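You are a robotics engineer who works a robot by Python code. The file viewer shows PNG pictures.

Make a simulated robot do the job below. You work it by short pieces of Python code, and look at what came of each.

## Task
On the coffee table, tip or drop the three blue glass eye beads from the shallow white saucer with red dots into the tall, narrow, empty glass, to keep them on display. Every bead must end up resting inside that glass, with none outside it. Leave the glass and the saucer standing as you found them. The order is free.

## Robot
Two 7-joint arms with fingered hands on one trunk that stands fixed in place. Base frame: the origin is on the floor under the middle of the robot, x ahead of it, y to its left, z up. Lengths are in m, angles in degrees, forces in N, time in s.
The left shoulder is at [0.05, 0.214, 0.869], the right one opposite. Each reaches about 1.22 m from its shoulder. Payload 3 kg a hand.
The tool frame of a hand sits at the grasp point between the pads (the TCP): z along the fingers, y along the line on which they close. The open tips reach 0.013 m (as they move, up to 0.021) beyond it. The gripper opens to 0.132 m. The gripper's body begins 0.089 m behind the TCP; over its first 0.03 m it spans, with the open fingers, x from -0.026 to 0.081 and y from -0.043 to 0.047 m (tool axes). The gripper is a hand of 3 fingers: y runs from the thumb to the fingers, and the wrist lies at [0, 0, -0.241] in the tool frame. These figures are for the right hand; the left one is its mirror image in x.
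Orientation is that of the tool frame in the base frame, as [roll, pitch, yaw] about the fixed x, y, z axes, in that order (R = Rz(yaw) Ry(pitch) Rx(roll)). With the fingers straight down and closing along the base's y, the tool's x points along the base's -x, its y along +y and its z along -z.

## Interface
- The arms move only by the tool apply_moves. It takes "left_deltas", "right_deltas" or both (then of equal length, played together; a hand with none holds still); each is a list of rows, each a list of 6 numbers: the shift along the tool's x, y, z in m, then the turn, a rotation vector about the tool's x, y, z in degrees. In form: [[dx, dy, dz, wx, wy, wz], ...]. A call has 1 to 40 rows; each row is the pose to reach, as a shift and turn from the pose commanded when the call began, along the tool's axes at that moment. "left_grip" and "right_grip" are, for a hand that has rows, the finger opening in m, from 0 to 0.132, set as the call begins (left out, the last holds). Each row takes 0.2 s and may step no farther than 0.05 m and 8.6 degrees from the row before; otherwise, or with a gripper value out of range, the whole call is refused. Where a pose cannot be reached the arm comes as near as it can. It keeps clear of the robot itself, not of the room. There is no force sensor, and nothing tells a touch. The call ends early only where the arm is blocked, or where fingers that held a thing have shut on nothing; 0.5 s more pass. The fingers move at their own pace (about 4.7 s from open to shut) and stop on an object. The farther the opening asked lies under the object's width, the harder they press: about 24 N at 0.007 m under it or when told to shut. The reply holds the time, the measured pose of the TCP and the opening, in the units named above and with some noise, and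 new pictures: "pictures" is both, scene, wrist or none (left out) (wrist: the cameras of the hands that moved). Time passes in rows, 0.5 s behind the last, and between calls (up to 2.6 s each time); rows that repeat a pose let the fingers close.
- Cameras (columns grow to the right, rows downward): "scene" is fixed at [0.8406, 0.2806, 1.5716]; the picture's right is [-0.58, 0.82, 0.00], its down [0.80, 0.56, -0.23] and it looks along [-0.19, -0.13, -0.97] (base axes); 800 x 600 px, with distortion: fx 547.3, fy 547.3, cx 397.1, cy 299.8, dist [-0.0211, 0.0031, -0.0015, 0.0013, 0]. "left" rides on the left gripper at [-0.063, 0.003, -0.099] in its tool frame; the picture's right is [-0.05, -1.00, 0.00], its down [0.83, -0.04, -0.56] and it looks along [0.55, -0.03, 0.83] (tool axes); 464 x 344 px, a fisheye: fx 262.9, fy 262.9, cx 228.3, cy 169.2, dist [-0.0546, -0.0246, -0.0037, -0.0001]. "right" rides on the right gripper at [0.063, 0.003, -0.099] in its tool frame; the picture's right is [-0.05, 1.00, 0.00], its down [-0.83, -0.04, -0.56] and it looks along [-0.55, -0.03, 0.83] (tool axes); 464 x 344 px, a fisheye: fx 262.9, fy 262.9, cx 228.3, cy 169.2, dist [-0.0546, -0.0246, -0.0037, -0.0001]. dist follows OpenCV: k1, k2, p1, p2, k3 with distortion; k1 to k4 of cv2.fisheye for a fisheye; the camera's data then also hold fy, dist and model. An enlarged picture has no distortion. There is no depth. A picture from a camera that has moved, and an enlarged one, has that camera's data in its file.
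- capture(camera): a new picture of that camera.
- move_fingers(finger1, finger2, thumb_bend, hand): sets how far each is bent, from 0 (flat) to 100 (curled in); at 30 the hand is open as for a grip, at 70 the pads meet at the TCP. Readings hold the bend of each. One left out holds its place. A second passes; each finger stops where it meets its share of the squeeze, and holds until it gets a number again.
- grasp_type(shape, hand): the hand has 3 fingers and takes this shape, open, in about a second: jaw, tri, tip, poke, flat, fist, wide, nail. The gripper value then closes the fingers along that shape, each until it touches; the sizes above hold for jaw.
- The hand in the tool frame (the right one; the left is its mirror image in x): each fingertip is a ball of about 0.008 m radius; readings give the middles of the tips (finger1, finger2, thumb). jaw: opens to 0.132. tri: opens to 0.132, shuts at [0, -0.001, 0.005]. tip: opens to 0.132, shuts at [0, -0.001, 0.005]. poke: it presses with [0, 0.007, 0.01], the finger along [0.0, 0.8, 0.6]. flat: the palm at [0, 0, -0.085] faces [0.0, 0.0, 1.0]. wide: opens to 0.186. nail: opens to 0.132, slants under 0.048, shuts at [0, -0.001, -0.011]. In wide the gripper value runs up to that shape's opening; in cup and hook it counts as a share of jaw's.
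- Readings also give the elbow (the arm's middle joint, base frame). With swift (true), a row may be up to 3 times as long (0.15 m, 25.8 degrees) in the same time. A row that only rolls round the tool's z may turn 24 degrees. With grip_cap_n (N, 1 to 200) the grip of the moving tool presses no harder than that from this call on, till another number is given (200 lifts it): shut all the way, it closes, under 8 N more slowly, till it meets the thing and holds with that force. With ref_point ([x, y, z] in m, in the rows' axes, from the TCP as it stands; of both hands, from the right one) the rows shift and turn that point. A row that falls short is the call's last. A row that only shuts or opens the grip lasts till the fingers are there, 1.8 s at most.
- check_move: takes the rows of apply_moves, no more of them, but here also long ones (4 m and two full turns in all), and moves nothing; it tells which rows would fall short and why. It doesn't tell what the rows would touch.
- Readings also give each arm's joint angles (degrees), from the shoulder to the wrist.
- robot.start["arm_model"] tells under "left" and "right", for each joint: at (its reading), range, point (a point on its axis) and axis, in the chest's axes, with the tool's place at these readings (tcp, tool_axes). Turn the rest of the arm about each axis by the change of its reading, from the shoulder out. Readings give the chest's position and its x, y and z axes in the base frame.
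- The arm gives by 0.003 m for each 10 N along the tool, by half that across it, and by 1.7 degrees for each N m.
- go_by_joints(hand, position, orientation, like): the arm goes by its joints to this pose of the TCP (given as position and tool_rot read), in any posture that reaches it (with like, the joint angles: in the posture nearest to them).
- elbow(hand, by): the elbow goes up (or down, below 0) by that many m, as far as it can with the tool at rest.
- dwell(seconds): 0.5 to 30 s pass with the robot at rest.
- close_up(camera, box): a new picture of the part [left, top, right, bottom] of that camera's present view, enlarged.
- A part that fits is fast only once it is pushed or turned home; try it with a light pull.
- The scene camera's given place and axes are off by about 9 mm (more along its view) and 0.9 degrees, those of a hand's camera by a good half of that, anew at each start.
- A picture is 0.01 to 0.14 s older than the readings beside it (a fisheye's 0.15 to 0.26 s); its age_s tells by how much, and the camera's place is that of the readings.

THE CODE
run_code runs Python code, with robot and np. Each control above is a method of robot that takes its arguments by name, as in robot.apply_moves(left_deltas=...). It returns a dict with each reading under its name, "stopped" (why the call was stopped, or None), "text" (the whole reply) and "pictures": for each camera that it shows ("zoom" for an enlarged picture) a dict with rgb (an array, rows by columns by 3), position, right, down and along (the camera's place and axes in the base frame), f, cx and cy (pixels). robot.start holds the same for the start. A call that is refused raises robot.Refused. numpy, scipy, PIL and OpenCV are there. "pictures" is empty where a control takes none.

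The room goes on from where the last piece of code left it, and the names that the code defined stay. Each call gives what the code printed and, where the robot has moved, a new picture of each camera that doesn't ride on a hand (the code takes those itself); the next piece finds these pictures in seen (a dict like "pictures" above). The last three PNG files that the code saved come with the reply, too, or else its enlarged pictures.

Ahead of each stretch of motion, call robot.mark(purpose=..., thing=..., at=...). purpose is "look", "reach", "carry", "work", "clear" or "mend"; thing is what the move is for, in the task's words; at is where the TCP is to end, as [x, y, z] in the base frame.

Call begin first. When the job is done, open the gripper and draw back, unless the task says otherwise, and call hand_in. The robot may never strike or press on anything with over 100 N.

Request:
begin()

```text
The code runs in /workdir/runs/start0.
time: 0.0
left_position: [0.6107, 0.3773, 0.8695]
left_tool_rot: [-180.0, 0.0, -168.4]
left_width: 0.1319
left_shape: jaw
left_bend: [30.0, 30.0, 30.0]
left_fingertips: [[-0.0116, 0.074, 0.0045], [0.0123, 0.0742, 0.0052], [0.0005, -0.0744, 0.004]]
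left_joint angles: [17.2, 12.1, -1.0, 21.6, 2.0, 19.0, 84.5]
left_elbow: [0.4298, 0.3187, 1.3179]
right_position: [0.6057, -0.1744, 0.9056]
right_tool_rot: [-179.9, 0.0, -168.4]
right_width: 0.132
right_shape: jaw
right_bend: [30.0, 30.0, 30.0]
right_fingertips: [[0.0122, 0.0736, 0.0051], [-0.0118, 0.0738, 0.0051], [0.0004, -0.0746, 0.0038]]
right_joint angles: [-4.4, 10.1, 0.4, 22.7, -0.7, 19.7, -97.2]
right_elbow: [0.4092, -0.1884, 1.3505]
chest position: [0.0003, 0.0002, 0.9542]
chest axes: [[1.0, 0.0, 0.0], [0.0, 1.0, 0.0], [0.0, 0.0, 1.0]]
at 0 s; pictures: scene
```

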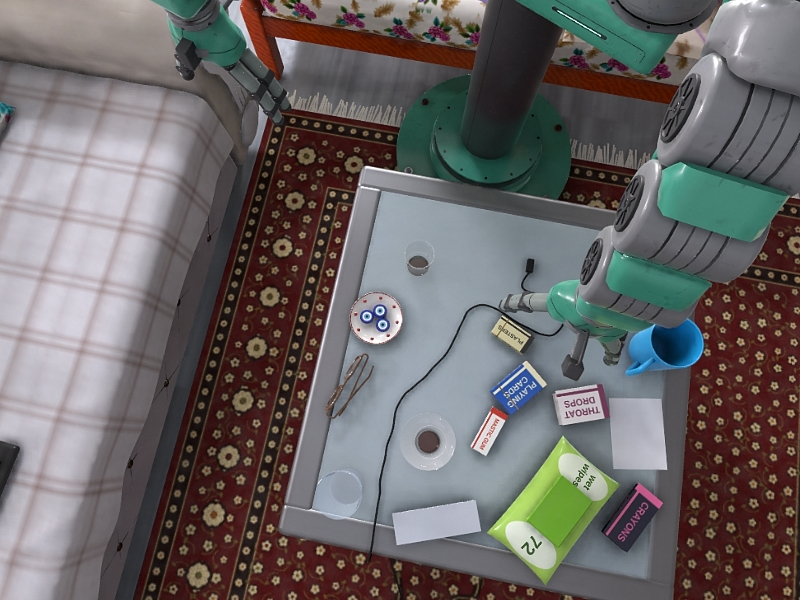

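```python
print(robot.start.keys())
print(robot.start['arm_model'])
p=robot.start['pictures']['scene']
print({k:v for k,v in p.items() if k!='rgb'})
z1=robot.close_up(camera='scene',box=[330,225,470,355])
z2=robot.close_up(camera='scene',box=[290,400,470,540])
z3=robot.close_up(camera='scene',box=[340,285,420,355])
for z in (z1,z2,z3):
    print({k:(v if k!='rgb' else v.shape) for k,v in z['pictures']['zoom'].items()})
```

```text
dict_keys(['stopped', 'text', 'time', 'left_position', 'left_tool_rot', 'left_width', 'left_shape', 'left_bend', 'left_fingertips', 'left_joint angles', 'left_elbow', 'right_position', 'right_tool_rot', 'right_width', 'right_shape', 'right_bend', 'right_fingertips', 'right_joint angles', 'right_elbow', 'chest position', 'chest axes', 'pictures', 'arm_model'])
{'left': {'at': [17.23, 12.14, -1.05, 21.63, 2.0, 19.02, 84.55], 'range': [[-141.0, 141.0], [-24.0, 37.0], [-36.0, 36.0], [-17.0, 37.0], [-164.0, 164.0], [-39.0, 39.0], [-172.0, 172.0]], 'point': [[0.05, 0.2137, -0.085], [0.095, 0.2277, 0.1431], [0.1813, 0.253, 0.2651], [0.4302, 0.3213, 0.3648], [0.4909, 0.3399, 0.3236], [0.6117, 0.377, 0.1567], [0.6117, 0.377, 0.0967]], 'axis': [[0.0, 0.0, 1.0], [-0.8885, 2.8654, 0.0], [-1.5374, -0.4767, 1.187], [-1.1012, 3.8437, 0.1175], [-0.8022, -0.2464, 0.5438], [-0.8807, 2.8678, 0.0004], [0.0002, -0.0001, 1.0]], 'slides': [False, False, False, False, False, False, False], 'tcp': [0.6116, 0.3771, -0.0847], 'tool_axes': [[-0.9795, -0.2014, 0.0001], [-0.2014, 0.9795, 0.0001], [-0.0002, 0.0001, -1.0]]}, 'right': {'at': [-4.41, 10.06, 0.35, 22.69, -0.71, 19.69, -97.2], 'range': [[-141.0, 141.0], [-24.0, 37.0], [-36.0, 36.0], [-17.0, 37.0], [-164.0, 164.0], [-39.0, 39.0], [-172.0, 172.0]], 'point': [[0.05, -0.2138, -0.085], [0.0892, -0.2107, 0.1457], [0.1652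, -0.2053, 0.2767], [0.4115, -0.1891, 0.3959], [0.4763, -0.1841, 0.357], [0.6056, -0.1741, 0.1935], [0.6056, -0.1741, 0.1335]], 'axis': [[0.0, 0.0, -1.0], [-0.2309, 2.9911, 0.0], [1.7237, 0.1331, -1.0056], [-0.2831, 3.9897, 0.0427], [0.8553, 0.0662, -0.514], [-0.2314, 2.9911, 0.0001], [-0.0001, 0.0, -1.0]], 'slides': [False, False, False, False, False, False, False], 'tcp': [0.6056, -0.1741, -0.0479], 'tool_axes': [[-0.9795, -0.2015, 0.0001], [-0.2015, 0.9795, 0.0001], [-0.0001, 0.0, -1.0]]}}
{'position': array([0.8406, 0.2806, 1.5716]), 'right': array([-0.576 ,  0.8174,  0.    ]), 'down': array([ 0.7952,  0.5604, -0.2316]), 'along': array([-0.1893, -0.1334, -0.9728]), 'f': 547.3, 'cx': 397.1, 'cy': 299.8, 'fy': 547.3, 'dist': array([-0.0211,  0.0031, -0.0015,  0.0013,  0.    ]), 'model': 'radial', 'age_s': 0.038}
{'position': array([0.8406, 0.2806, 1.5716]), 'right': array([-0.576 ,  0.8174,  0.    ]), 'down': array([ 0.7952,  0.5604, -0.2316]), 'along': array([-0.1893, -0.1334, -0.9728]), 'f': 2530.9, 'cx': 386.7, 'cy': 345.7, 'age_s': 0.038, 'rgb': (602, 800, 3)}
{'position': array([0.8406, 0.2806, 1.5716]), 'right': array([-0.576 ,  0.8174,  0.    ]), 'down': array([ 0.7952,  0.5604, -0.2316]), 'along': array([-0.1893, -0.1334, -0.9728]), 'f': 2324.4, 'cx': 473.9, 'cy': -426.4, 'age_s': 0.038, 'rgb': (602, 800, 3)}
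{'position': array([0.8406, 0.2806, 1.5716]), 'right': array([-0.576 ,  0.8174,  0.    ]), 'down': array([ 0.7952,  0.5604, -0.2316]), 'along': array([-0.1893, -0.1334, -0.9728]), 'f': 4698.2, 'cx': 547.3, 'cy': 126.7, 'age_s': 0.038, 'rgb': (602, 800, 3)}
at 0 s; pictures: 002_zoom.png, 003_zoom.png, 004_zoom.png
```

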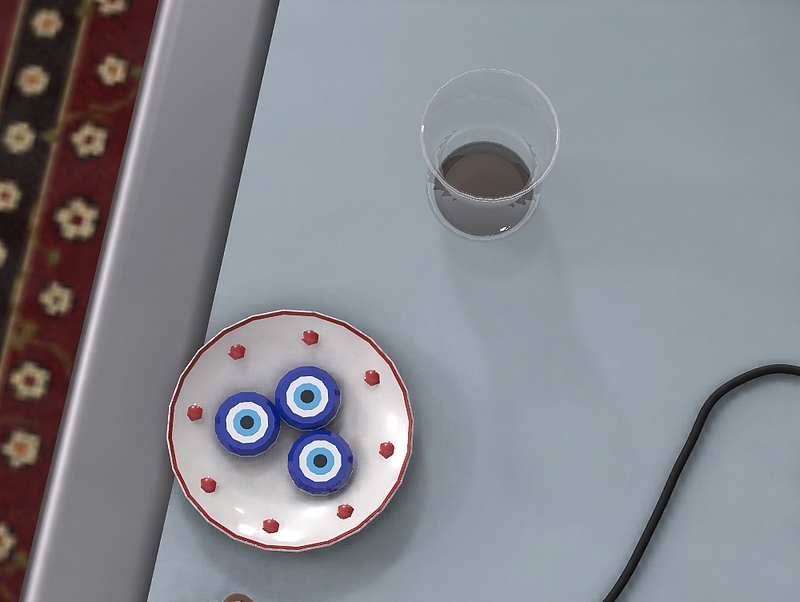

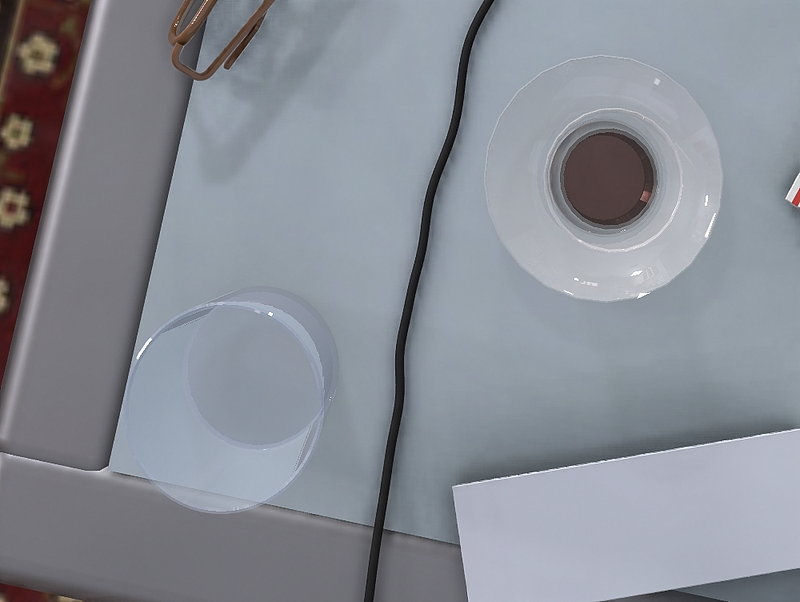

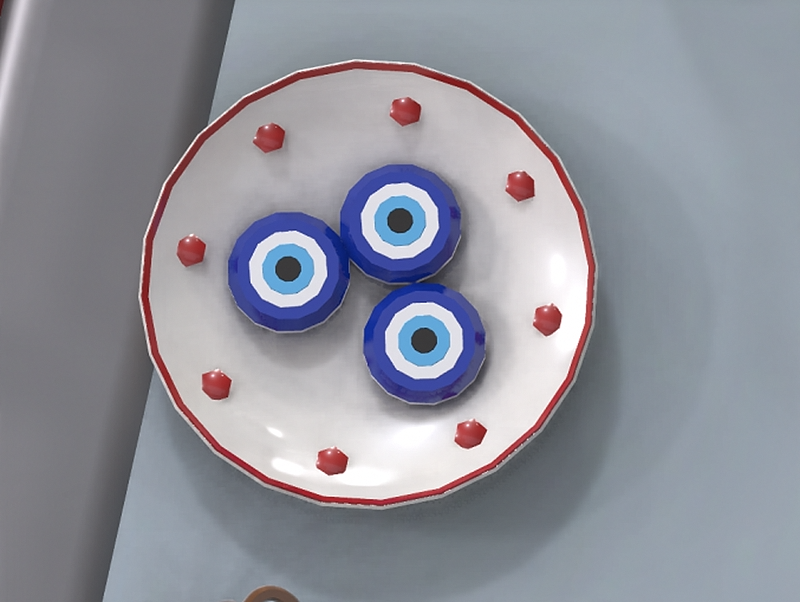

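```python
from PIL import Image
def save(p,name,scale=1):
    im=Image.fromarray(p['rgb'])
    if scale!=1: im=im.resize((int(im.width*scale),int(im.height*scale)),Image.LANCZOS)
    im.save(name)
R0=robot.capture(camera='right')['pictures']['right']
L0=robot.capture(camera='left')['pictures']['left']
S0=robot.capture(camera='scene')['pictures']['scene']
for p in (R0,L0): print({k:v for k,v in p.items() if k!='rgb'})
save(R0,'r0.png',2);save(L0,'l0.png',2)
```

```text
{'position': array([ 0.5444, -0.1829,  1.0046]), 'right': array([-1.499e-01,  9.887e-01, -1.000e-04]), 'down': array([0.8225, 0.1247, 0.5548]), 'along': array([ 0.5486,  0.083 , -0.832 ]), 'f': 262.9, 'cx': 228.3, 'cy': 169.2, 'fy': 262.9, 'dist': array([-0.0546, -0.0246, -0.0037, -0.0001]), 'model': 'fisheye', 'age_s': 0.226}
{'position': array([0.6722, 0.393 , 0.969 ]), 'right': array([ 2.521e-01, -9.677e-01, -1.000e-04]), 'down': array([-0.8048, -0.2098,  0.5552]), 'along': array([-0.5373, -0.1399, -0.8317]), 'f': 262.9, 'cx': 228.3, 'cy': 169.2, 'fy': 262.9, 'dist': array([-0.0546, -0.0246, -0.0037, -0.0001]), 'model': 'fisheye', 'age_s': 0.196}
at 0 s; pictures: r0.png, l0.png
```

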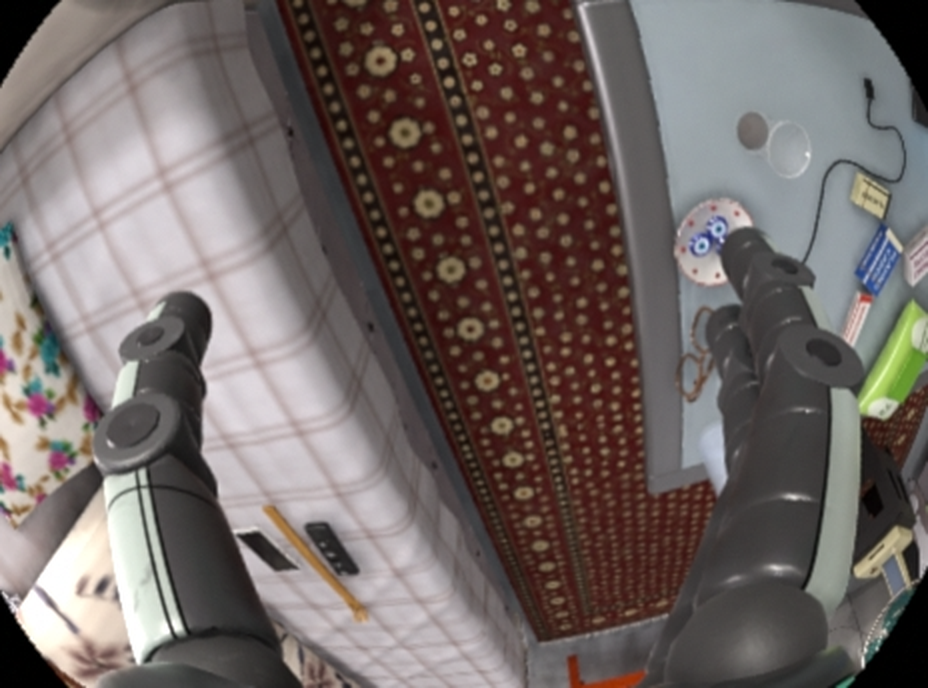

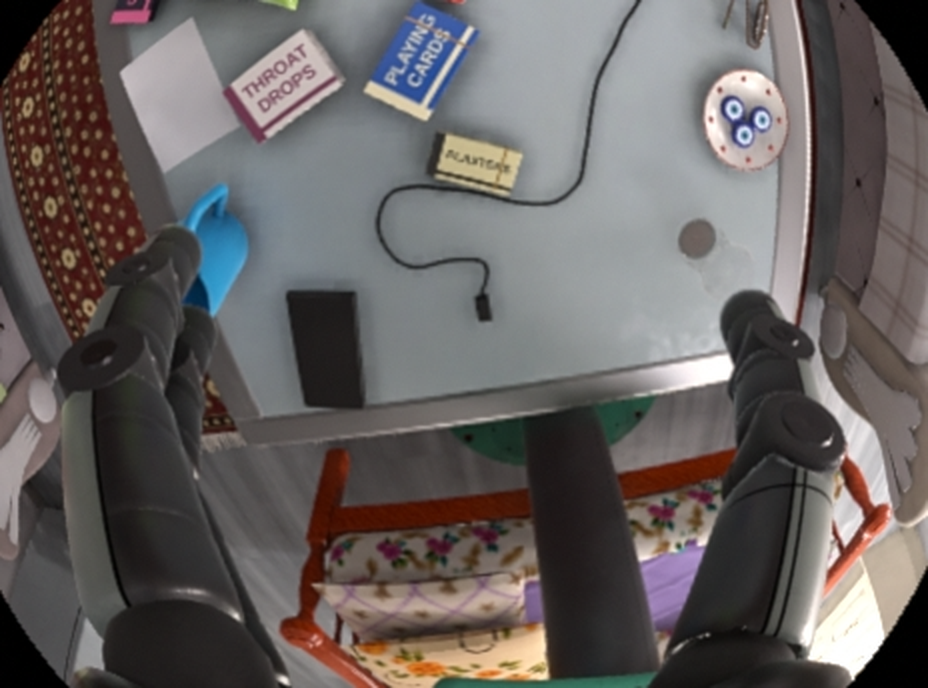

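```python
import cv2
from scipy.spatial.transform import Rotation as Rot
def ray(p,u,v):
    K=np.array([[p['f'],0,p['cx']],[0,p.get('fy',p['f']),p['cy']],[0,0,1]])
    pt=np.array([[[u,v]]],float)
    m=p.get('model')
    if m=='fisheye': x,y=cv2.fisheye.undistortPoints(pt,K,np.array(p['dist'],float))[0,0]
    elif m=='radial': x,y=cv2.undistortPoints(pt,K,np.array(p['dist'],float))[0,0]
    else: x,y=(u-p['cx'])/p['f'],(v-p['cy'])/p['f']
    d=x*np.array(p['right'])+y*np.array(p['down'])+np.array(p['along'])
    return np.array(p['position']),d/np.linalg.norm(d)
def proj(p,X):
    X=np.atleast_2d(X)-np.array(p['position'])
    c=np.stack([X@p['right'],X@p['down'],X@p['along']],1)
    K=np.array([[p['f'],0,p['cx']],[0,p.get('fy',p['f']),p['cy']],[0,0,1]])
    m=p.get('model')
    if m=='fisheye': return cv2.fisheye.projectPoints(c[None],np.zeros(3),np.zeros(3),K,np.array(p['dist'],float))[0].reshape(-1,2)
    if m=='radial': return cv2.projectPoints(c,np.zeros(3),np.zeros(3),K,np.array(p['dist'],float))[0].reshape(-1,2)
    return np.stack([c[:,0]/c[:,2]*p['f']+p['cx'],c[:,1]/c[:,2]*p['f']+p['cy']],1)
def onz(p,u,v,z):
    o,d=ray(p,u,v); return o+d*(z-o[2])/d[2]
def tri(*rs):
    A=np.zeros((3,3));b=np.zeros(3)
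    for o,d in rs:
        M=np.eye(3)-np.outer(d,d);A+=M;b+=M@o
    X=np.linalg.solve(A,b)
    return X,[round(float(np.linalg.norm(np.cross(X-o,d))),4) for o,d in rs]
np.set_printoptions(precision=4,suppress=True)
zl=robot.close_up(camera='left',box=[325,20,410,160])['pictures']['zoom']
zr=robot.close_up(camera='right',box=[320,45,420,155])['pictures']['zoom']
zr2=robot.close_up(camera='right',box=[310,180,390,270])['pictures']['zoom']
Z1,Z2,Z3=[z['pictures']['zoom'] for z in (z1,z2,z3)]
```

```text
at 0 s; pictures: 008_zoom.png, 009_zoom.png, 010_zoom.png
```

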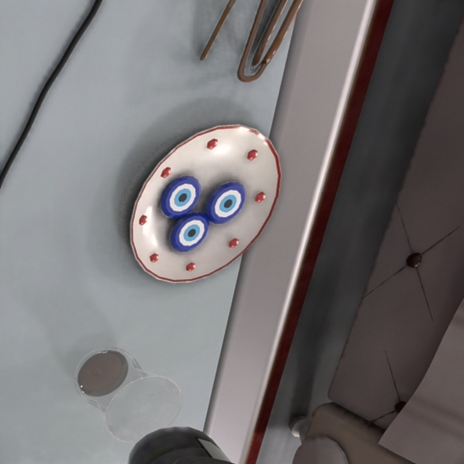

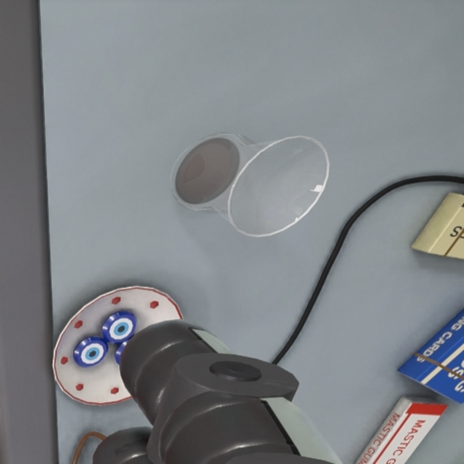

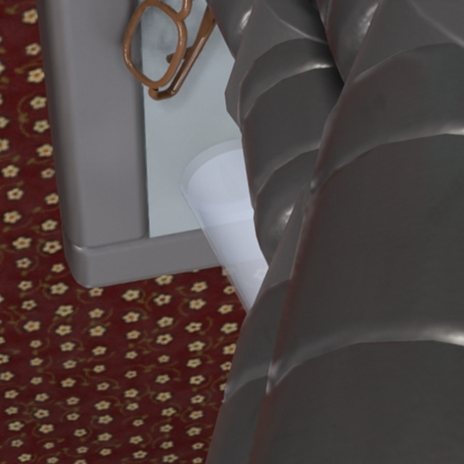

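```python
A=tri(ray(Z3,288,268),ray(zl,227,203),ray(zr,91,352.5));print(A)
B=tri(ray(Z3,400,220),ray(zl,190.5,233),ray(zr,120.5,327.5));print(B)
C=tri(ray(Z3,424,340),ray(zl,182,197.5));print(C)
print(tri(ray(zl,227,203),ray(zr,91,352.5)),tri(ray(zl,190.5,233),ray(zr,120.5,327.5)))
print(tri(ray(Z3,288,268),ray(zl,227,203)),tri(ray(Z3,288,268),ray(zr,91,352.5)))
# tea glass rim
print('tea rim',tri(ray(Z1,490,134),ray(zr,279,186),ray(zl,143,409)))
print('tea liq',tri(ray(Z1,486,185),ray(zr,207,170),ray(zl,103,372)))
print('table corner',tri(ray(Z2,111,470),ray(zr2,149,238)))
print('plug',tri(ray(S0,530,265),ray(R0,868/2,88/2),ray(L0,484/2,307/2)))
```

```text
(array([0.7008, 0.1055, 0.5323]), [0.0041, 0.0035, 0.002])
(array([0.6769, 0.1196, 0.5325]), [0.0041, 0.0035, 0.002])
(array([0.6971, 0.146 , 0.548 ]), [0.0003, 0.0003])
(array([0.7017, 0.1032, 0.5322]), [0.0018, 0.0018]) (array([0.6775, 0.117 , 0.5328]), [0.0016, 0.0016])
(array([0.7017, 0.1119, 0.5468]), [0.0009, 0.0009]) (array([0.6999, 0.1073, 0.5273]), [0.0019, 0.0019])
tea rim (array([0.5595, 0.1269, 0.6058]), [0.0052, 0.0024, 0.0048])
tea liq (array([0.5594, 0.1269, 0.5333]), [0.0062, 0.0024, 0.0053])
table corner (array([1.0458, 0.236 , 0.5215]), [0.0003, 0.0003])
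plug (array([0.4259, 0.3065, 0.5225]), [0.0065, 0.0016, 0.0054])
at 0 s; pictures: none, as the robot has not moved
```

```python
zl2=robot.close_up(camera='left',box=[347,33,398,87])['pictures']['zoom']
zr3=robot.close_up(camera='right',box=[333,95,383,145])['pictures']['zoom']
Z4=robot.close_up(camera='scene',box=[303,462,373,526])['pictures']['zoom']
save(zl2,'a.png',2);save(zr3,'b.png',2);save(Z4,'c.png',1)
```

```text
at 0 s; pictures: a.png, b.png, c.png
```

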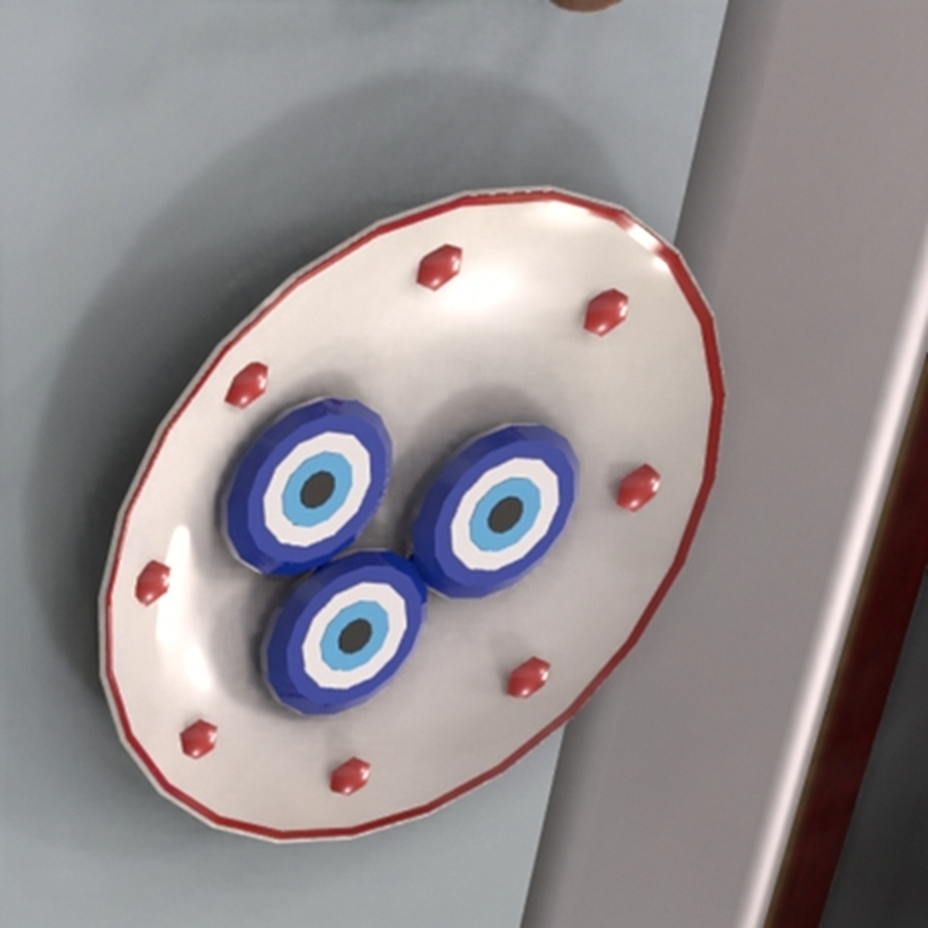

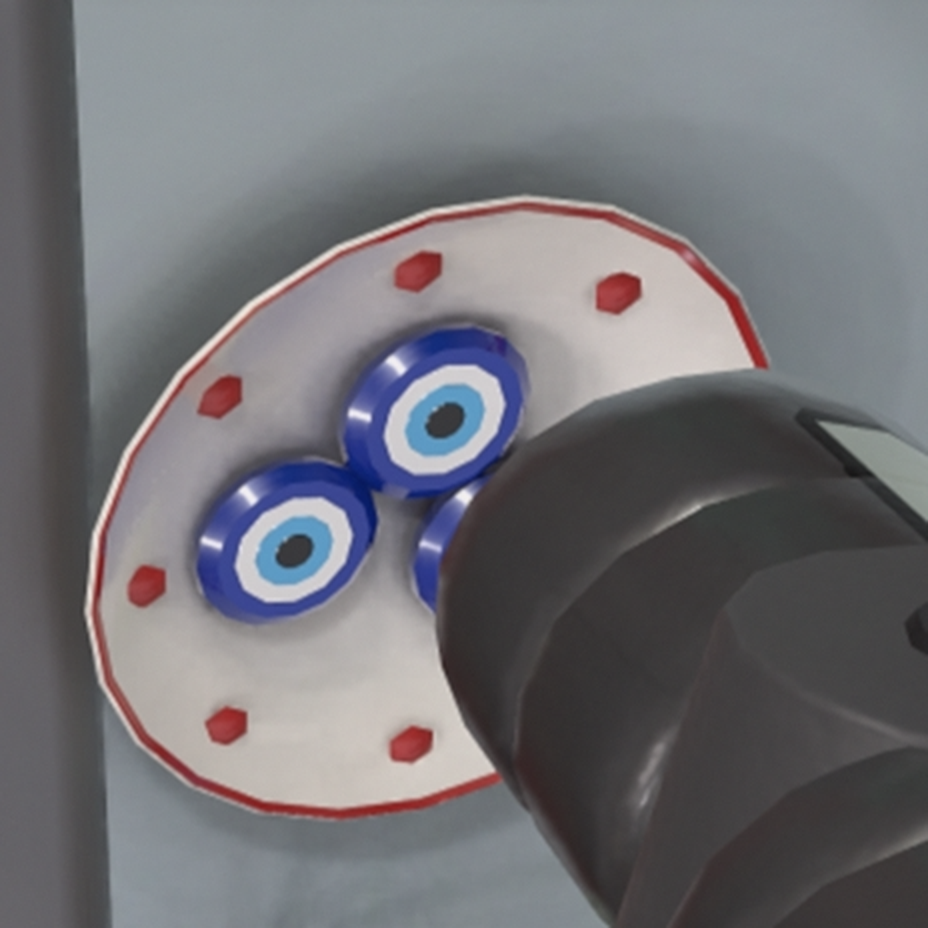

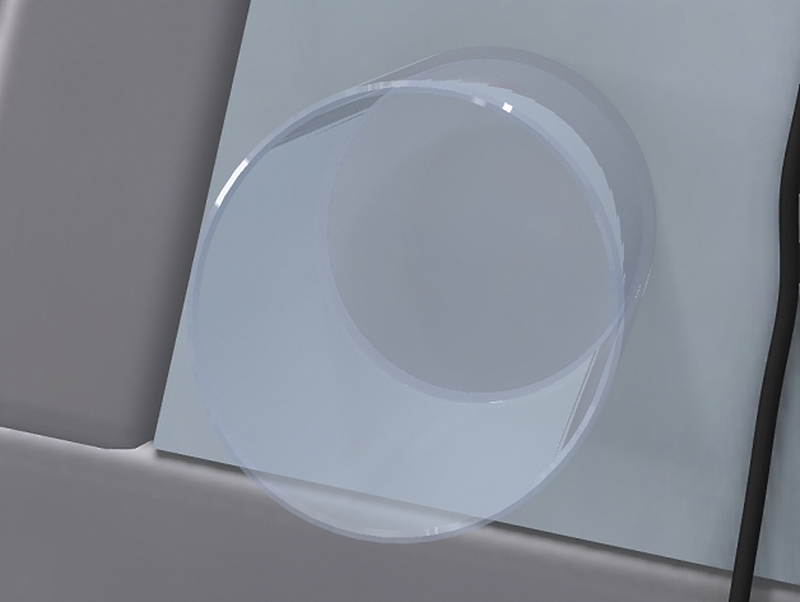

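```python
from scipy.optimize import least_squares
print({k:v for k,v in zl2.items() if k!='rgb'})
obs=[]
def add(p,cam,d,s=1,sig=None):
    for k,(u,v) in d.items():
        u,v=((u+.5)/s-.5,(v+.5)/s-.5)
        o,r=ray(p,u,v)
        M=np.stack([p['right'],p['down'],p['along']],1)
        U,_,Vt=np.linalg.svd(M);M=U@Vt
        obs.append((cam,k,o,M,M.T@r,sig or max(1.0/p['f'],0.001)))
add(Z3,'scene',dict(A=(288,268),B=(400,220),C=(424,340),d0=(405,110),d1=(520,186),d2=(547,319),d3=(470,434),d4=(332,461),d5=(216,384),d6=(191,250),d7=(269,137)))
add(zl2,'left',dict(A=(504,514),B=(354,635),C=(317,489),d0=(350,776),d1=(199,739),d2=(153,582),d3=(247,384),d4=(440,267),d5=(606,312),d6=(638,487),d7=(528,677)),2)
add(zr3,'right',dict(A=(294,551),B=(446,419),d0=(418,271),d1=(618,293),d4=(411,744),d5=(227,725),d6=(147,585),d7=(220,396)),2)
add(Z2,'scene',dict(corner=(111,470)));add(zr2,'right',dict(corner=(149,238)),sig=0.003)
add(S0,'scene',dict(plug=(530,265)));add(R0,'right',dict(plug=(868,88)),2);add(L0,'left',dict(plug=(484,307)),2)
cams=['scene','left','right']
def solve():
    names=sorted({o[1] for o in obs if sum(q[1]==o[1] for q in obs)>1})
    X0=[tri(*[(o[2],o[3]@o[4]) for o in obs if o[1]==n])[0] for n in names]
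    def f(x):
        c=x[:18].reshape(3,6);X=x[18:].reshape(-1,3);r=[]
        Rs=[Rot.from_rotvec(ci[3:]).as_matrix() for ci in c]
        for cam,k,o,M,d,s in obs:
            if k not in names: continue
            i=cams.index(cam)
            v=Rs[i].T@(M.T@(X[names.index(k)]-o)-c[i,:3]);v/=np.linalg.norm(v)
            r.append((v-d)/s)
        r.append(c[0]/np.array([.005,.005,.008,.009,.009,.009]))
        for i in (1,2): r.append(c[i]/np.array([.003,.003,.004,.005,.005,.005]))
        return np.concatenate(r)
    s=least_squares(f,np.concatenate([np.zeros(18),np.ravel(X0)]))
    cov=np.linalg.inv(s.jac.T@s.jac);sd=np.sqrt(np.diag(cov))
    P=dict(zip(names,s.x[18:].reshape(-1,3)))
    cal=dict(zip(cams,s.x[:18].reshape(3,6)))
    print('cost',s.cost,len(obs));print(cal)
    for n,q in zip(names,sd[18:].reshape(-1,3)): print(n,P[n],q)
    return P,cal
P,cal=solve()
def fix(p,cam):
    M=np.stack([p['right'],p['down'],p['along']],1);q=dict(p)
    q['position']=p['position']+M@cal[cam][:3]
    M2=M@Rot.from_rotvec(cal[cam][3:]).as_matrix()
    q['right'],q['down'],q['along']=M2.T
    return q
def fitcircle(sets,x0,zfix=None):
    def f(x):
        z=x[2] if zfix is None else zfix
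        return np.array([np.linalg.norm(onz(p,(u+.5)/s-.5,(v+.5)/s-.5,z)[:2]-x[:2])-x[3] for p,s,pts in sets for u,v in pts]+[1e-6*(x[2]-x0[2])])
    s=least_squares(f,x0);return s.x,np.abs(s.fun).max()
rimS=[(375,61),(250,92),(160,185),(140,300),(185,420),(280,492),(380,509),(500,465),(575,370),(598,270),(560,160),(470,82)]
rimL=[(500,188),(620,207),(715,315),(722,450),(650,630),(500,770),(300,841),(160,790),(100,650),(135,490),(290,280)]
rimR=[(525,196),(690,248),(340,245),(185,365),(95,520),(105,690),(200,790),(340,820)]
print('rim',fitcircle([(fix(Z3,'scene'),1,rimS),(fix(zl2,'left'),2,rimL),(fix(zr3,'right'),2,rimR)],[.69,.12,.53,.05]))
bS=[(228,270),(288,211),(350,272),(290,334),(246,230),(246,315),(332,315)]
bL=[(520,422),(578,470),(560,550),(460,598),(412,545),(440,462)]
bR=[(300,457),(378,515),(345,590),(255,624),(196,565),(230,487)]
print('beadA',fitcircle([(fix(Z3,'scene'),1,bS),(fix(zl2,'left'),2,bL),(fix(zr3,'right'),2,bR)],[.70,.105,.53,.014]))
top=[(410,81),(300,111),(215,205),(190,310),(212,420),(290,510),(400,544),(510,512),(590,430),(626,300),(600,195),(520,108)]
bot=[(495,46),(580,72),(640,150),(656,220),(640,295),(425,58)]
Zf=fix(Z4,'scene')
print('bot',fitcircle([(Zf,1,bot)],[1,.24,.52,.03],0.518))
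for z in (.62,.64,.65,.66,.67,.68): print(z,fitcircle([(Zf,1,top)],[1,.24,z,.03],z))
```

```text
{'position': array([0.6722, 0.393 , 0.969 ]), 'right': array([ 0.2521, -0.9677, -0.0001]), 'down': array([-0.8048, -0.2098,  0.5552]), 'along': array([-0.5373, -0.1399, -0.8317]), 'f': 1088.6, 'cx': -561.9, 'cy': 837.6, 'age_s': 0.196}
cost 1.6318575547521739 35
{'scene': array([-0.0009, -0.0003,  0.0026,  0.0012, -0.0047, -0.0082]), 'left': array([-0.0009,  0.0002,  0.0009,  0.0001, -0.0025,  0.0021]), 'right': array([-0.0004,  0.0008, -0.0004, -0.0005, -0.0002,  0.0005])}
A [0.7015 0.1043 0.5332] [0.0029 0.0028 0.0051]
B [0.6777 0.1181 0.5332] [0.0029 0.0028 0.0051]
C [0.6967 0.1386 0.5329] [0.0029 0.0031 0.0057]
corner [1.0455 0.234  0.5241] [0.0048 0.0036 0.0071]
d0 [0.6564 0.1036 0.5327] [0.0029 0.0028 0.0051]
d1 [0.6551 0.135  0.5327] [0.0029 0.0028 0.0051]
d2 [0.6764 0.1581 0.5326] [0.0029 0.0031 0.0058]
d3 [0.7077 0.1593 0.5318] [0.0029 0.0031 0.0057]
d4 [0.7307 0.1383 0.5326] [0.003  0.0028 0.0051]
d5 [0.732  0.1069 0.5326] [0.003  0.0028 0.0051]
d6 [0.7108 0.0839 0.5327] [0.0029 0.0028 0.0051]
d7 [0.6795 0.0824 0.5326] [0.0029 0.0028 0.0051]
plug [0.4263 0.3042 0.5226] [0.004  0.0034 0.0064]
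rim (array([0.6937, 0.1207, 0.5361, 0.0513]), np.float64(0.0007320734264682494))
beadA (array([0.7014, 0.1042, 0.5302, 0.0141]), np.float64(0.0013336341031490936))
bot (array([0.9761, 0.2602, 0.52  , 0.0336]), np.float64(0.000262858554139149))
0.62 (array([0.9826, 0.2596, 0.62  , 0.0388]), np.float64(0.0003225534510329156))
0.64 (array([0.9796, 0.26  , 0.64  , 0.038 ]), np.float64(0.0003157568210801487))
0.65 (array([0.9781, 0.2602, 0.65  , 0.0376]), np.float64(0.0003123584670690002))
0.66 (array([0.9766, 0.2604, 0.66  , 0.0372]), np.float64(0.0003089600153000152))
0.67 (array([0.9751, 0.2606, 0.67  , 0.0368]), np.float64(0.00030556126368087855))
0.68 (array([0.9736, 0.2608, 0.68  , 0.0364]), np.float64(0.00030216367289645496))
at 0 s; pictures: none, as the robot has not moved
```

```python
def Rdown(th):
    t=np.radians(th);y=np.array([np.cos(t),np.sin(t),0]);z=np.array([0,0,-1.]);return np.stack([np.cross(y,z),y,z],1)
cmd={'p':np.array([0.611,0.3772,0.8695]),'R':Rdown(101.6)}
def torows(poses):
    return [list(map(float,np.r_[cmd['R'].T@(np.array(p)-cmd['p']),np.degrees(Rot.from_matrix(cmd['R'].T@R).as_rotvec())])) for p,R in poses]
seq=[([.7015,.104,.63],33),([.7015,.104,.528],33),([.7015,.104,.65],33),([.976,.26,.71],65),([.976,.26,.64],65),([.976,.26,.71],65),([.678,.118,.65],110),([.678,.118,.528],110),([.678,.118,.65],110),([.976,.26,.71],130),([.976,.26,.64],130),([.976,.26,.71],130),([.697,.139,.65],155),([.697,.139,.528],155)]
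r=robot.check_move(left_deltas=torows([(p,Rdown(t)) for p,t in seq]));print(r['text'])
```

```text
left hand would fall short: row 4, 5, 6, 7, 10, 11, 12, 13 (row 4: the arm can't take that pose from this posture; short by 0.137 m and 13.0 degrees; another posture of the arm reaches the last pose)
left fingertips at the last pose, as now bent (base frame): [[0.636, 0.181, 0.523], [0.625, 0.159, 0.523], [0.766, 0.107, 0.524]]
at 0 s; pictures: scene
```

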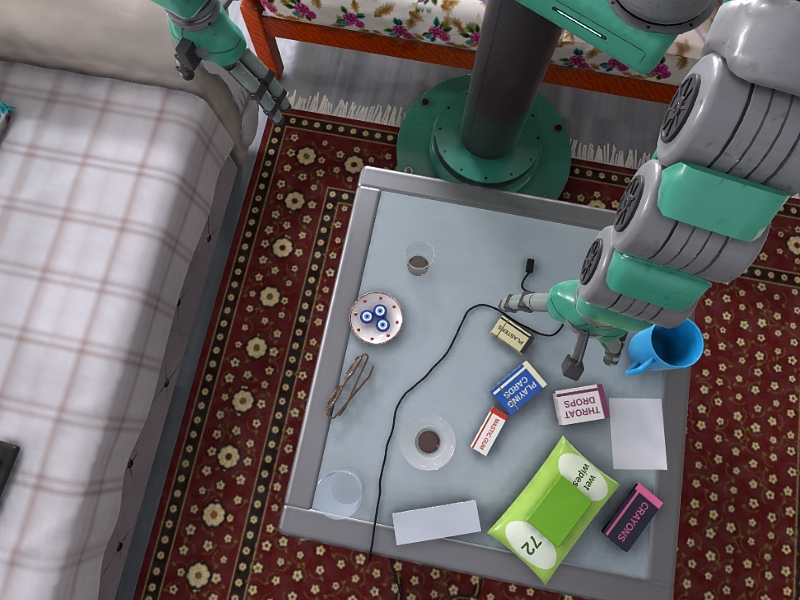

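```python
def Rt(th,tilt,az=3):
    a=np.radians(az);ax=np.array([np.sin(a),-np.cos(a),0])
    return Rot.from_rotvec(ax*np.radians(tilt)).as_matrix()@Rdown(th)
print(Rt(90,30)[:,2])
for tilt in (15,20,25,30,35,40,45,50):
  for z in (.70,.65):
    r=robot.check_move(left_deltas=torows([([.7015,.104,.65],Rdown(33)),([.976,.26,z],Rt(93,tilt))]));print(tilt,z,r['text'].split('\n')[0])
```

```text
[ 0.4993  0.0262 -0.866 ]
15 0.7 left hand would fall short: row 2 (row 2: the arm can't take that pose from this posture; short by 0.064 m and 12.0 degrees; no clear posture reaches the last pose from here; it does with the tool turned by [11.0, -10.0, 3.0] degrees about the base axes)
15 0.65 left hand would fall short: row 2 (row 2: the arm can't take that pose from this posture; short by 0.068 m and 13.0 degrees; no clear posture reaches the last pose from here; it does with the tool turned by [1.0, -15.0, 0.0] degrees about the base axes)
20 0.7 left hand would fall short: row 2 (row 2: the arm can't take that pose from this posture; short by 0.034 m and 6.0 degrees; no clear posture reaches the last pose from here; it does with the tool turned by [11.0, -10.0, 4.0] degrees about the base axes)
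20 0.65 left hand would fall short: row 2 (row 2: joint 2 at its end (1 is at the shoulder); short by 0.039 m and 7.0 degrees; no clear posture reaches the last pose from here; it does with the tool turned by [11.0, -10.0, 4.0] degrees about the base axes)
25 0.7 every row is in reach
25 0.65 every row is in reach
30 0.7 every row is in reach
30 0.65 every row is in reach
35 0.7 every row is in reach
35 0.65 every row is in reach
40 0.7 every row is in reach
40 0.65 every row is in reach
45 0.7 every row is in reach
45 0.65 every row is in reach
50 0.7 every row is in reach
50 0.65 every row is in reach
at 0 s; pictures: scene
```

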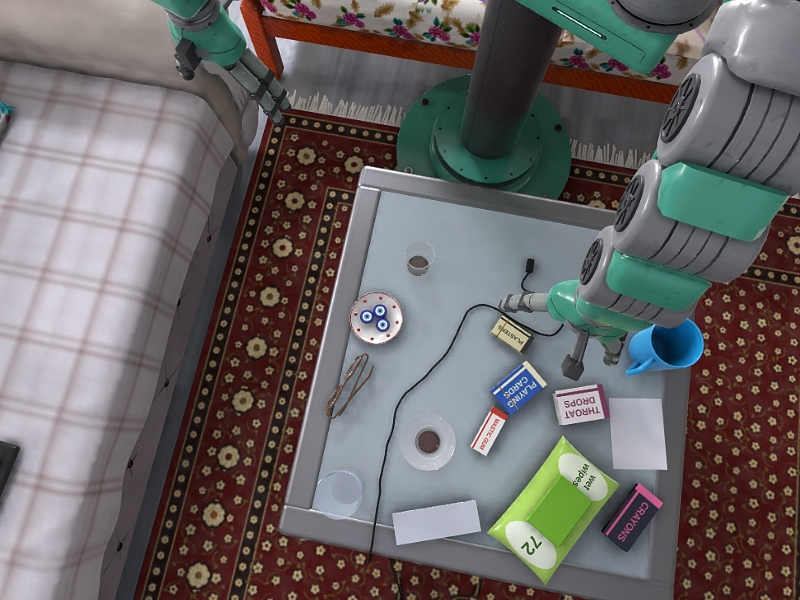

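```python
robot.mark(purpose='reach',thing='first blue glass eye bead',at=[0.7015,0.1043,0.528])
r=robot.grasp_type(shape='nail',hand='left');print(r['text'])
L1=robot.capture(camera='left')['pictures']['left'];save(L1,'a.png',2)
z=robot.close_up(camera='scene',box=[480,260,660,395])['pictures']['zoom'];save(z,'b.png')
```

```text
time: 0.9
left_position: [0.6107, 0.3773, 0.8695]
left_tool_rot: [-180.0, 0.0, -168.4]
left_width: 0.1319
left_shape: nail
left_bend: [30.0, 30.0, 30.0]
left_fingertips: [[-0.0116, 0.074, 0.0045], [0.0123, 0.0742, 0.0052], [0.0005, -0.0744, 0.004]]
left_joint angles: [17.2, 12.1, -1.0, 21.6, 2.0, 19.0, 84.5]
left_elbow: [0.4299, 0.3212, 1.3183]
right_position: [0.6057, -0.1744, 0.9056]
right_tool_rot: [-179.9, 0.0, -168.4]
right_width: 0.132
right_shape: jaw
right_bend: [30.0, 30.0, 30.0]
right_fingertips: [[0.0122, 0.0736, 0.0051], [-0.0118, 0.0738, 0.0051], [0.0004, -0.0746, 0.0038]]
right_joint angles: [-4.4, 10.1, 0.4, 22.7, -0.7, 19.7, -97.2]
right_elbow: [0.4092, -0.1884, 1.3505]
chest position: [0.0003, 0.0002, 0.9542]
chest axes: [[1.0, 0.0, 0.0], [0.0, 1.0, 0.0], [0.0, 0.0, 1.0]]
at 1 s; pictures: scene, a.png, b.png
```

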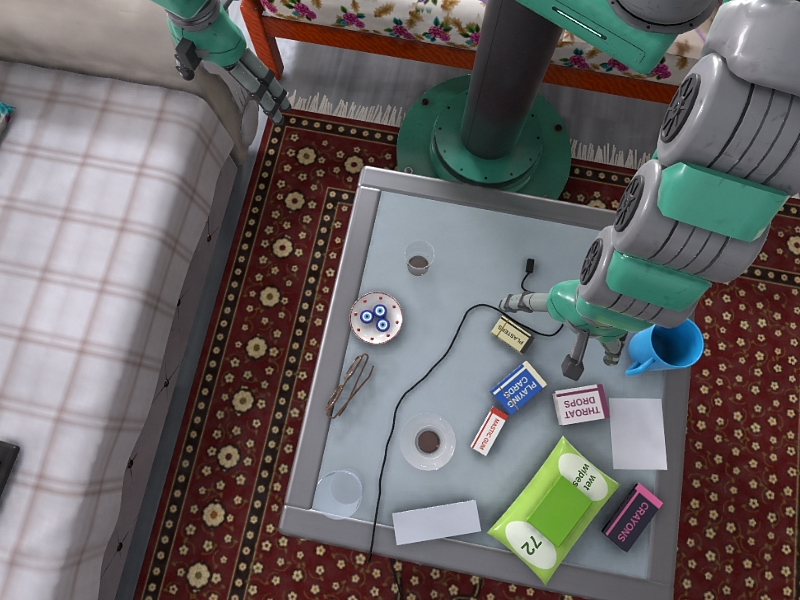

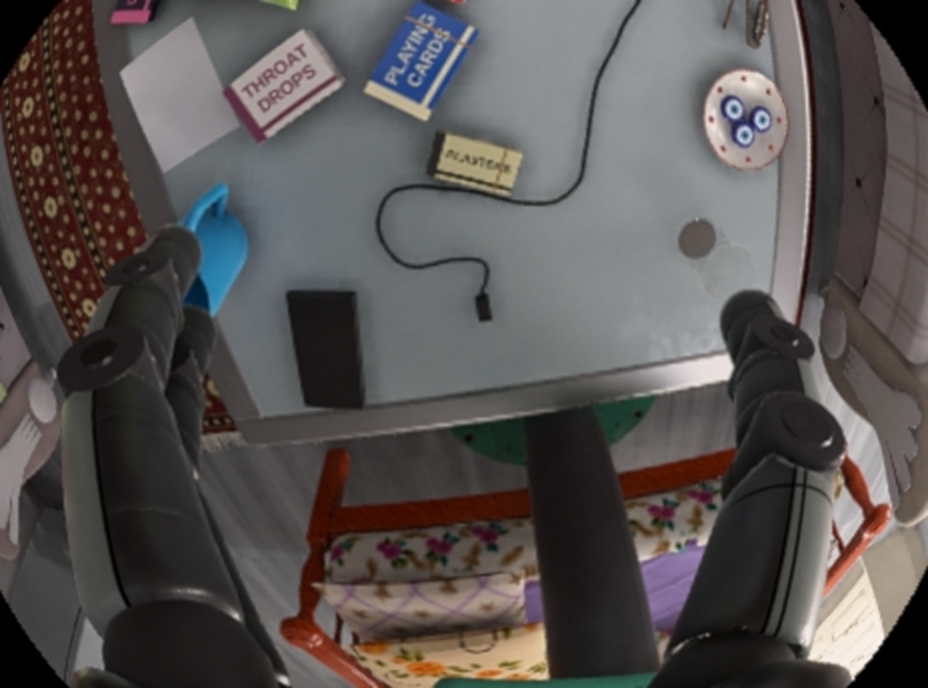

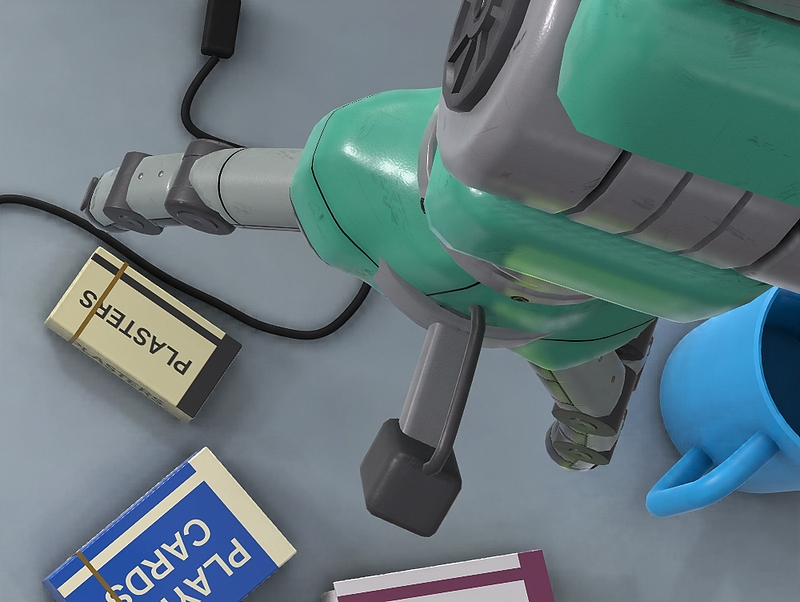

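```python
from scipy.spatial.transform import Slerp
from math import comb
def bez(pts,n=400):
    pts=np.array(pts,float);k=len(pts)-1;t=np.linspace(0,1,n)[:,None]
    return sum(comb(k,i)*t**i*(1-t)**(k-i)*pts[i] for i in range(k+1))
def path(ctrl,R1,n,p0=None,R0=None,rot=(0,1),prof=None):
    p0=cmd['p'] if p0 is None else p0;R0=cmd['R'] if R0 is None else R0
    c=bez([p0]+list(ctrl));s=np.r_[0,np.cumsum(np.linalg.norm(np.diff(c,axis=0),axis=1))];s/=s[-1]
    t=np.arange(1,n+1)/n;u=(3*t**2-2*t**3) if prof is None else prof(t)
    sl=Slerp([0,1],Rot.from_matrix([R0,R1]))
    return [(np.array([np.interp(a,s,c[:,i]) for i in range(3)]),sl(float(np.clip((a-rot[0])/(rot[1]-rot[0]),0,1))).as_matrix()) for a in u]
def steps(poses):
    ps=[(cmd['p'],cmd['R'])]+list(poses)
    return max(np.linalg.norm(a[0]-b[0]) for a,b in zip(ps,ps[1:])),max(np.degrees(Rot.from_matrix(a[1].T@b[1]).magnitude()) for a,b in zip(ps,ps[1:]))
def show(r):
    print('stopped',r['stopped'])
    for k in ('time','left_position','left_tool_rot','left_width','left_bend','left_fingertips','left_joint angles'): print(k,r[k])
def go(poses,check=True,**kw):
    rows=torows(poses)
    if check:
        c=robot.check_move(left_deltas=rows)['text']
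        if not c.startswith('every row'): print(c);raise RuntimeError('short')
    r=robot.apply_moves(left_deltas=rows,**kw)
    cmd['p'],cmd['R']=np.array(poses[-1][0],float),poses[-1][1]
    show(r);print('cmd',cmd['p'],Rot.from_matrix(cmd['R']).as_euler('xyz',degrees=True))
    if r['stopped']: print(r['text'])
    return r
ps=path([[.7015,.1043,.74],[.7015,.1043,.61]],Rdown(33),17,rot=(0,.95));print(steps(ps))
r=go(ps,left_grip=0.040)
L2=robot.capture(camera='left')['pictures']['left'];save(L2,'a.png',2)
c=proj(L2,[.6937,.1207,.533])[0];print(c)
zl3=robot.close_up(camera='left',box=[int(c[0]-85),max(0,int(c[1]-85)),int(c[0]+85),int(c[1]+85)])['pictures']['zoom'];save(zl3,'b.png',2)
for k in P: print(k,proj(fix(zl3,'left'),P[k])*2)
```

```text
(np.float64(0.03572727907229193), np.float64(6.364168103956217))
stopped None
time 4.7
left_position [0.7023, 0.1033, 0.6093]
left_tool_rot [180.0, -0.2, 123.1]
left_width 0.038
left_bend [62.0, 62.0, 44.0]
left_fingertips [[-0.012, 0.0276, -0.0113], [0.0119, 0.027, -0.0106], [-0.0007, -0.0293, -0.0126]]
left_joint angles [-6.6, 23.5, -2.7, 16.8, 2.3, 14.0, 43.1]
cmd [0.7015 0.1043 0.61  ] [180.   0. 123.]
[225.0204 129.1364]
A [[498.494  391.9909]]
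B [[568.5678 545.8871]]
C [[396.3577 575.5809]]
corner [[-2735.7524  -489.3472]]
d0 [[730.3499 548.7239]]
d1 [[611.3767 686.583 ]]
d2 [[431.587  715.9155]]
d3 [[271.7895 627.5507]]
d4 [[210.3465 456.87  ]]
d5 [[310.7455 281.4028]]
d6 [[531.2308 235.4368]]
d7 [[710.6298 358.052 ]]
plug [[ 845.1338 1423.3689]]
at 5 s; pictures: scene, a.png, b.png
```

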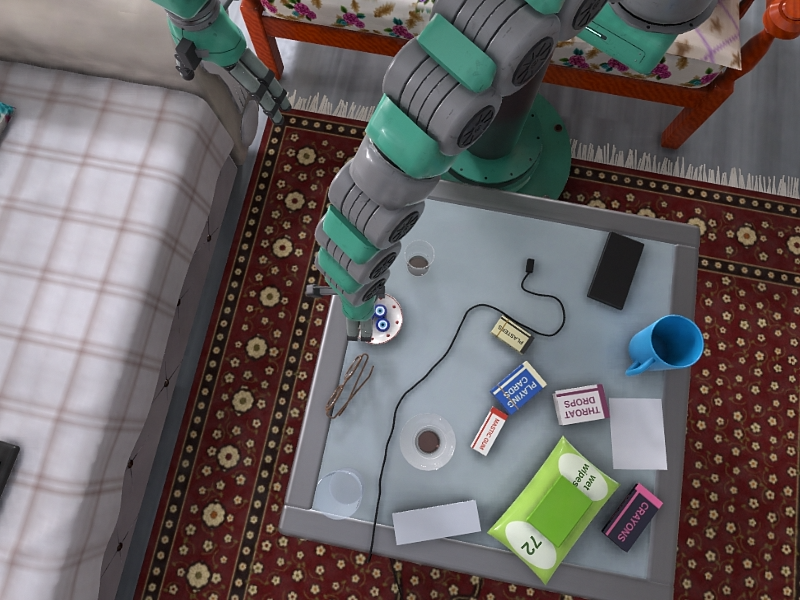

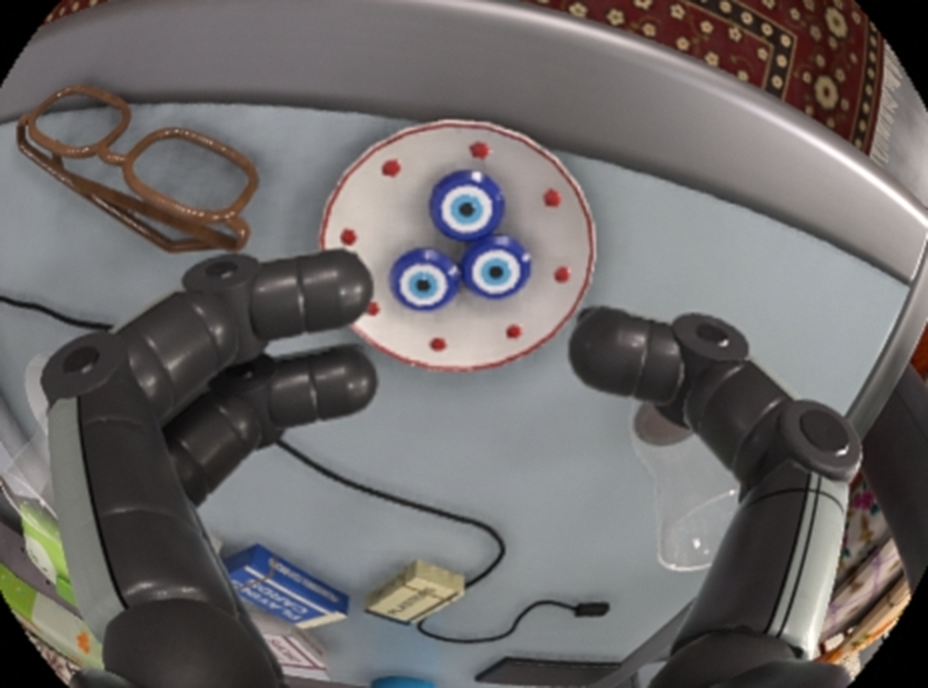

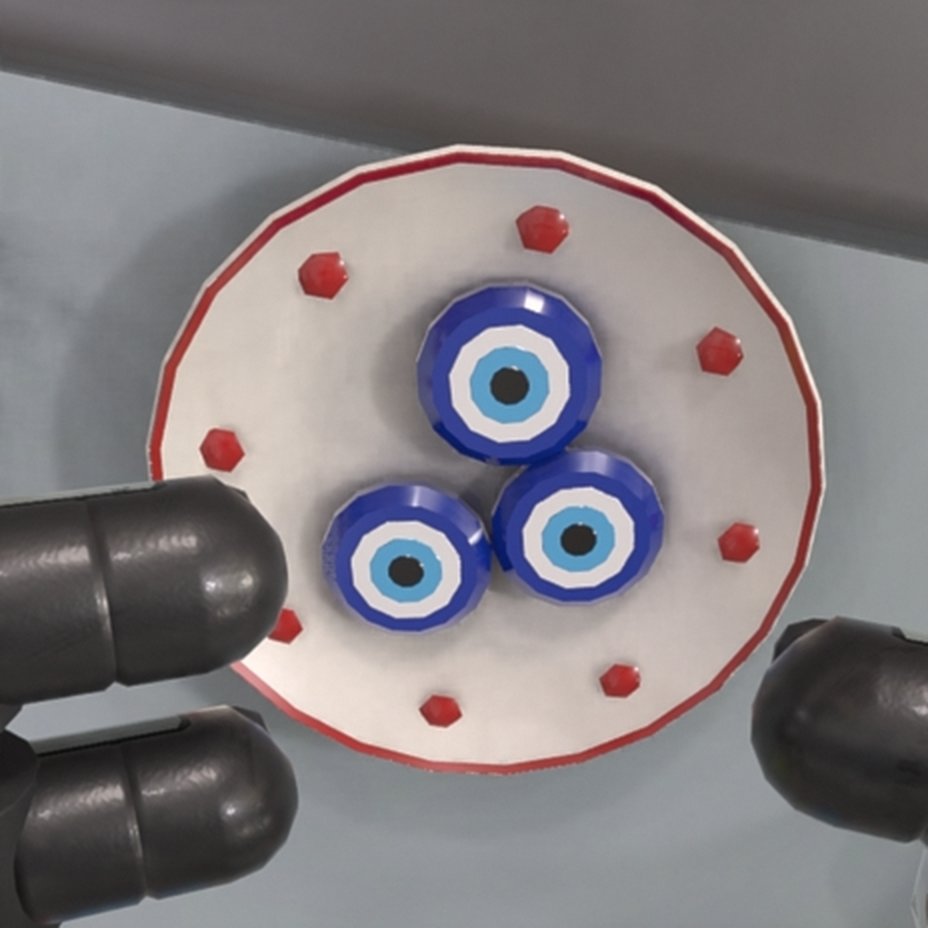

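```python
add(zl3,'left',dict(A=(509.5,385),B=(578.5,539),C=(406,570),d0=(739,542),d1=(620,680),d2=(440.5,710),d4=(222,450),d5=(323,275),d6=(542,229),d7=(720,351)),2,sig=0.002)
P,cal=solve()
def tips(r):
    R=Rot.from_euler('xyz',r['left_tool_rot'],degrees=True).as_matrix()
    return np.array(r['left_position'])+np.array(r['left_fingertips'])@R.T
def overlay(p,cam,curves,name,s=2):
    im=np.array(Image.fromarray(p['rgb']).resize((p['rgb'].shape[1]*s,p['rgb'].shape[0]*s),Image.LANCZOS))
    q=fix(p,cam) if cam else p
    for c in curves:
        for u,v in (proj(q,c)+.5)*s-.5:
            if abs(u)<5000 and abs(v)<5000: cv2.circle(im,(int(round(u)),int(round(v))),2,(0,255,0),-1)
    Image.fromarray(im).save(name)
def circ(c,r,nrm=(0,0,1),n=36):
    nrm=np.array(nrm,float);nrm/=np.linalg.norm(nrm);a=np.cross(nrm,[1,0,0]);a/=np.linalg.norm(a);b=np.cross(nrm,a)
    t=np.linspace(0,2*np.pi,n,endpoint=False)[:,None];return np.array(c)+r*(np.cos(t)*a+np.sin(t)*b)
T=tips(r)
rim3=[(455,144),(560,150),(660,184),(738,243),(796,322),(824,415),(812,560),(722,688),(610,750),(480,773),(355,752),(240,680),(147,445),(158,360),(198,282),(268,213),(355,167)]
rim=fitcircle([(fix(Z3,'scene'),1,rimS),(fix(zl2,'left'),2,rimL),(fix(zr3,'right'),2,rimR),(fix(zl3,'left'),2,rim3)],[.69,.12,.53,.05]);print(rim)
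b3=[(416,370),(428,326),(487,285),(560,296),(603,365),(585,430),(500,466),(440,437)]
print('beadA',fitcircle([(fix(Z3,'scene'),1,bS),(fix(zl2,'left'),2,bL),(fix(zr3,'right'),2,bR),(fix(zl3,'left'),2,b3)],[.70,.105,.53,.014]))
overlay(zl3,'left',[circ(t,rr,t-zl3['position']) for t,rr in zip(T,(.008,.008,.009))],'a.png')
zs=robot.close_up(camera='scene',box=[325,270,415,355])['pictures']['zoom'];save(zs,'b.png')
zr4=robot.close_up(camera='right',box=[330,85,430,185])['pictures']['zoom'];save(zr4,'c.png',2)
```

```text
cost 1.8391556033891057 45
{'scene': array([-0.0009, -0.0004,  0.0016,  0.0015, -0.0045, -0.0083]), 'left': array([-0.0015,  0.0006,  0.0011,  0.    , -0.0031,  0.0019]), 'right': array([-0.001 ,  0.0001, -0.0007,  0.0005, -0.0008, -0.0001])}
A [0.7008 0.1039 0.5314] [0.0015 0.0013 0.0035]
B [0.6769 0.1177 0.5314] [0.0014 0.0013 0.0035]
C [0.696  0.1384 0.5313] [0.0015 0.0014 0.0035]
corner [1.0458 0.234  0.5218] [0.0035 0.0027 0.0055]
d0 [0.6556 0.1033 0.5309] [0.0014 0.0013 0.0035]
d1 [0.6543 0.1347 0.5309] [0.0014 0.0013 0.0035]
d2 [0.6757 0.158  0.5309] [0.0015 0.0014 0.0034]
d3 [0.7071 0.1591 0.53  ] [0.0016 0.0019 0.0043]
d4 [0.7301 0.138  0.5308] [0.0017 0.0014 0.0035]
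d5 [0.7314 0.1066 0.5308] [0.0017 0.0014 0.0036]
d6 [0.7102 0.0835 0.5309] [0.0016 0.0013 0.0036]
d7 [0.6788 0.082  0.5308] [0.0015 0.0013 0.0036]
plug [0.4247 0.3045 0.5207] [0.0024 0.0021 0.0051]
(array([0.693 , 0.1205, 0.5346, 0.0516]), np.float64(0.0009172634778838451))
beadA (array([0.7007, 0.1038, 0.5284, 0.0142]), np.float64(0.0013797480268232954))
at 5 s; pictures: a.png, b.png, c.png
```

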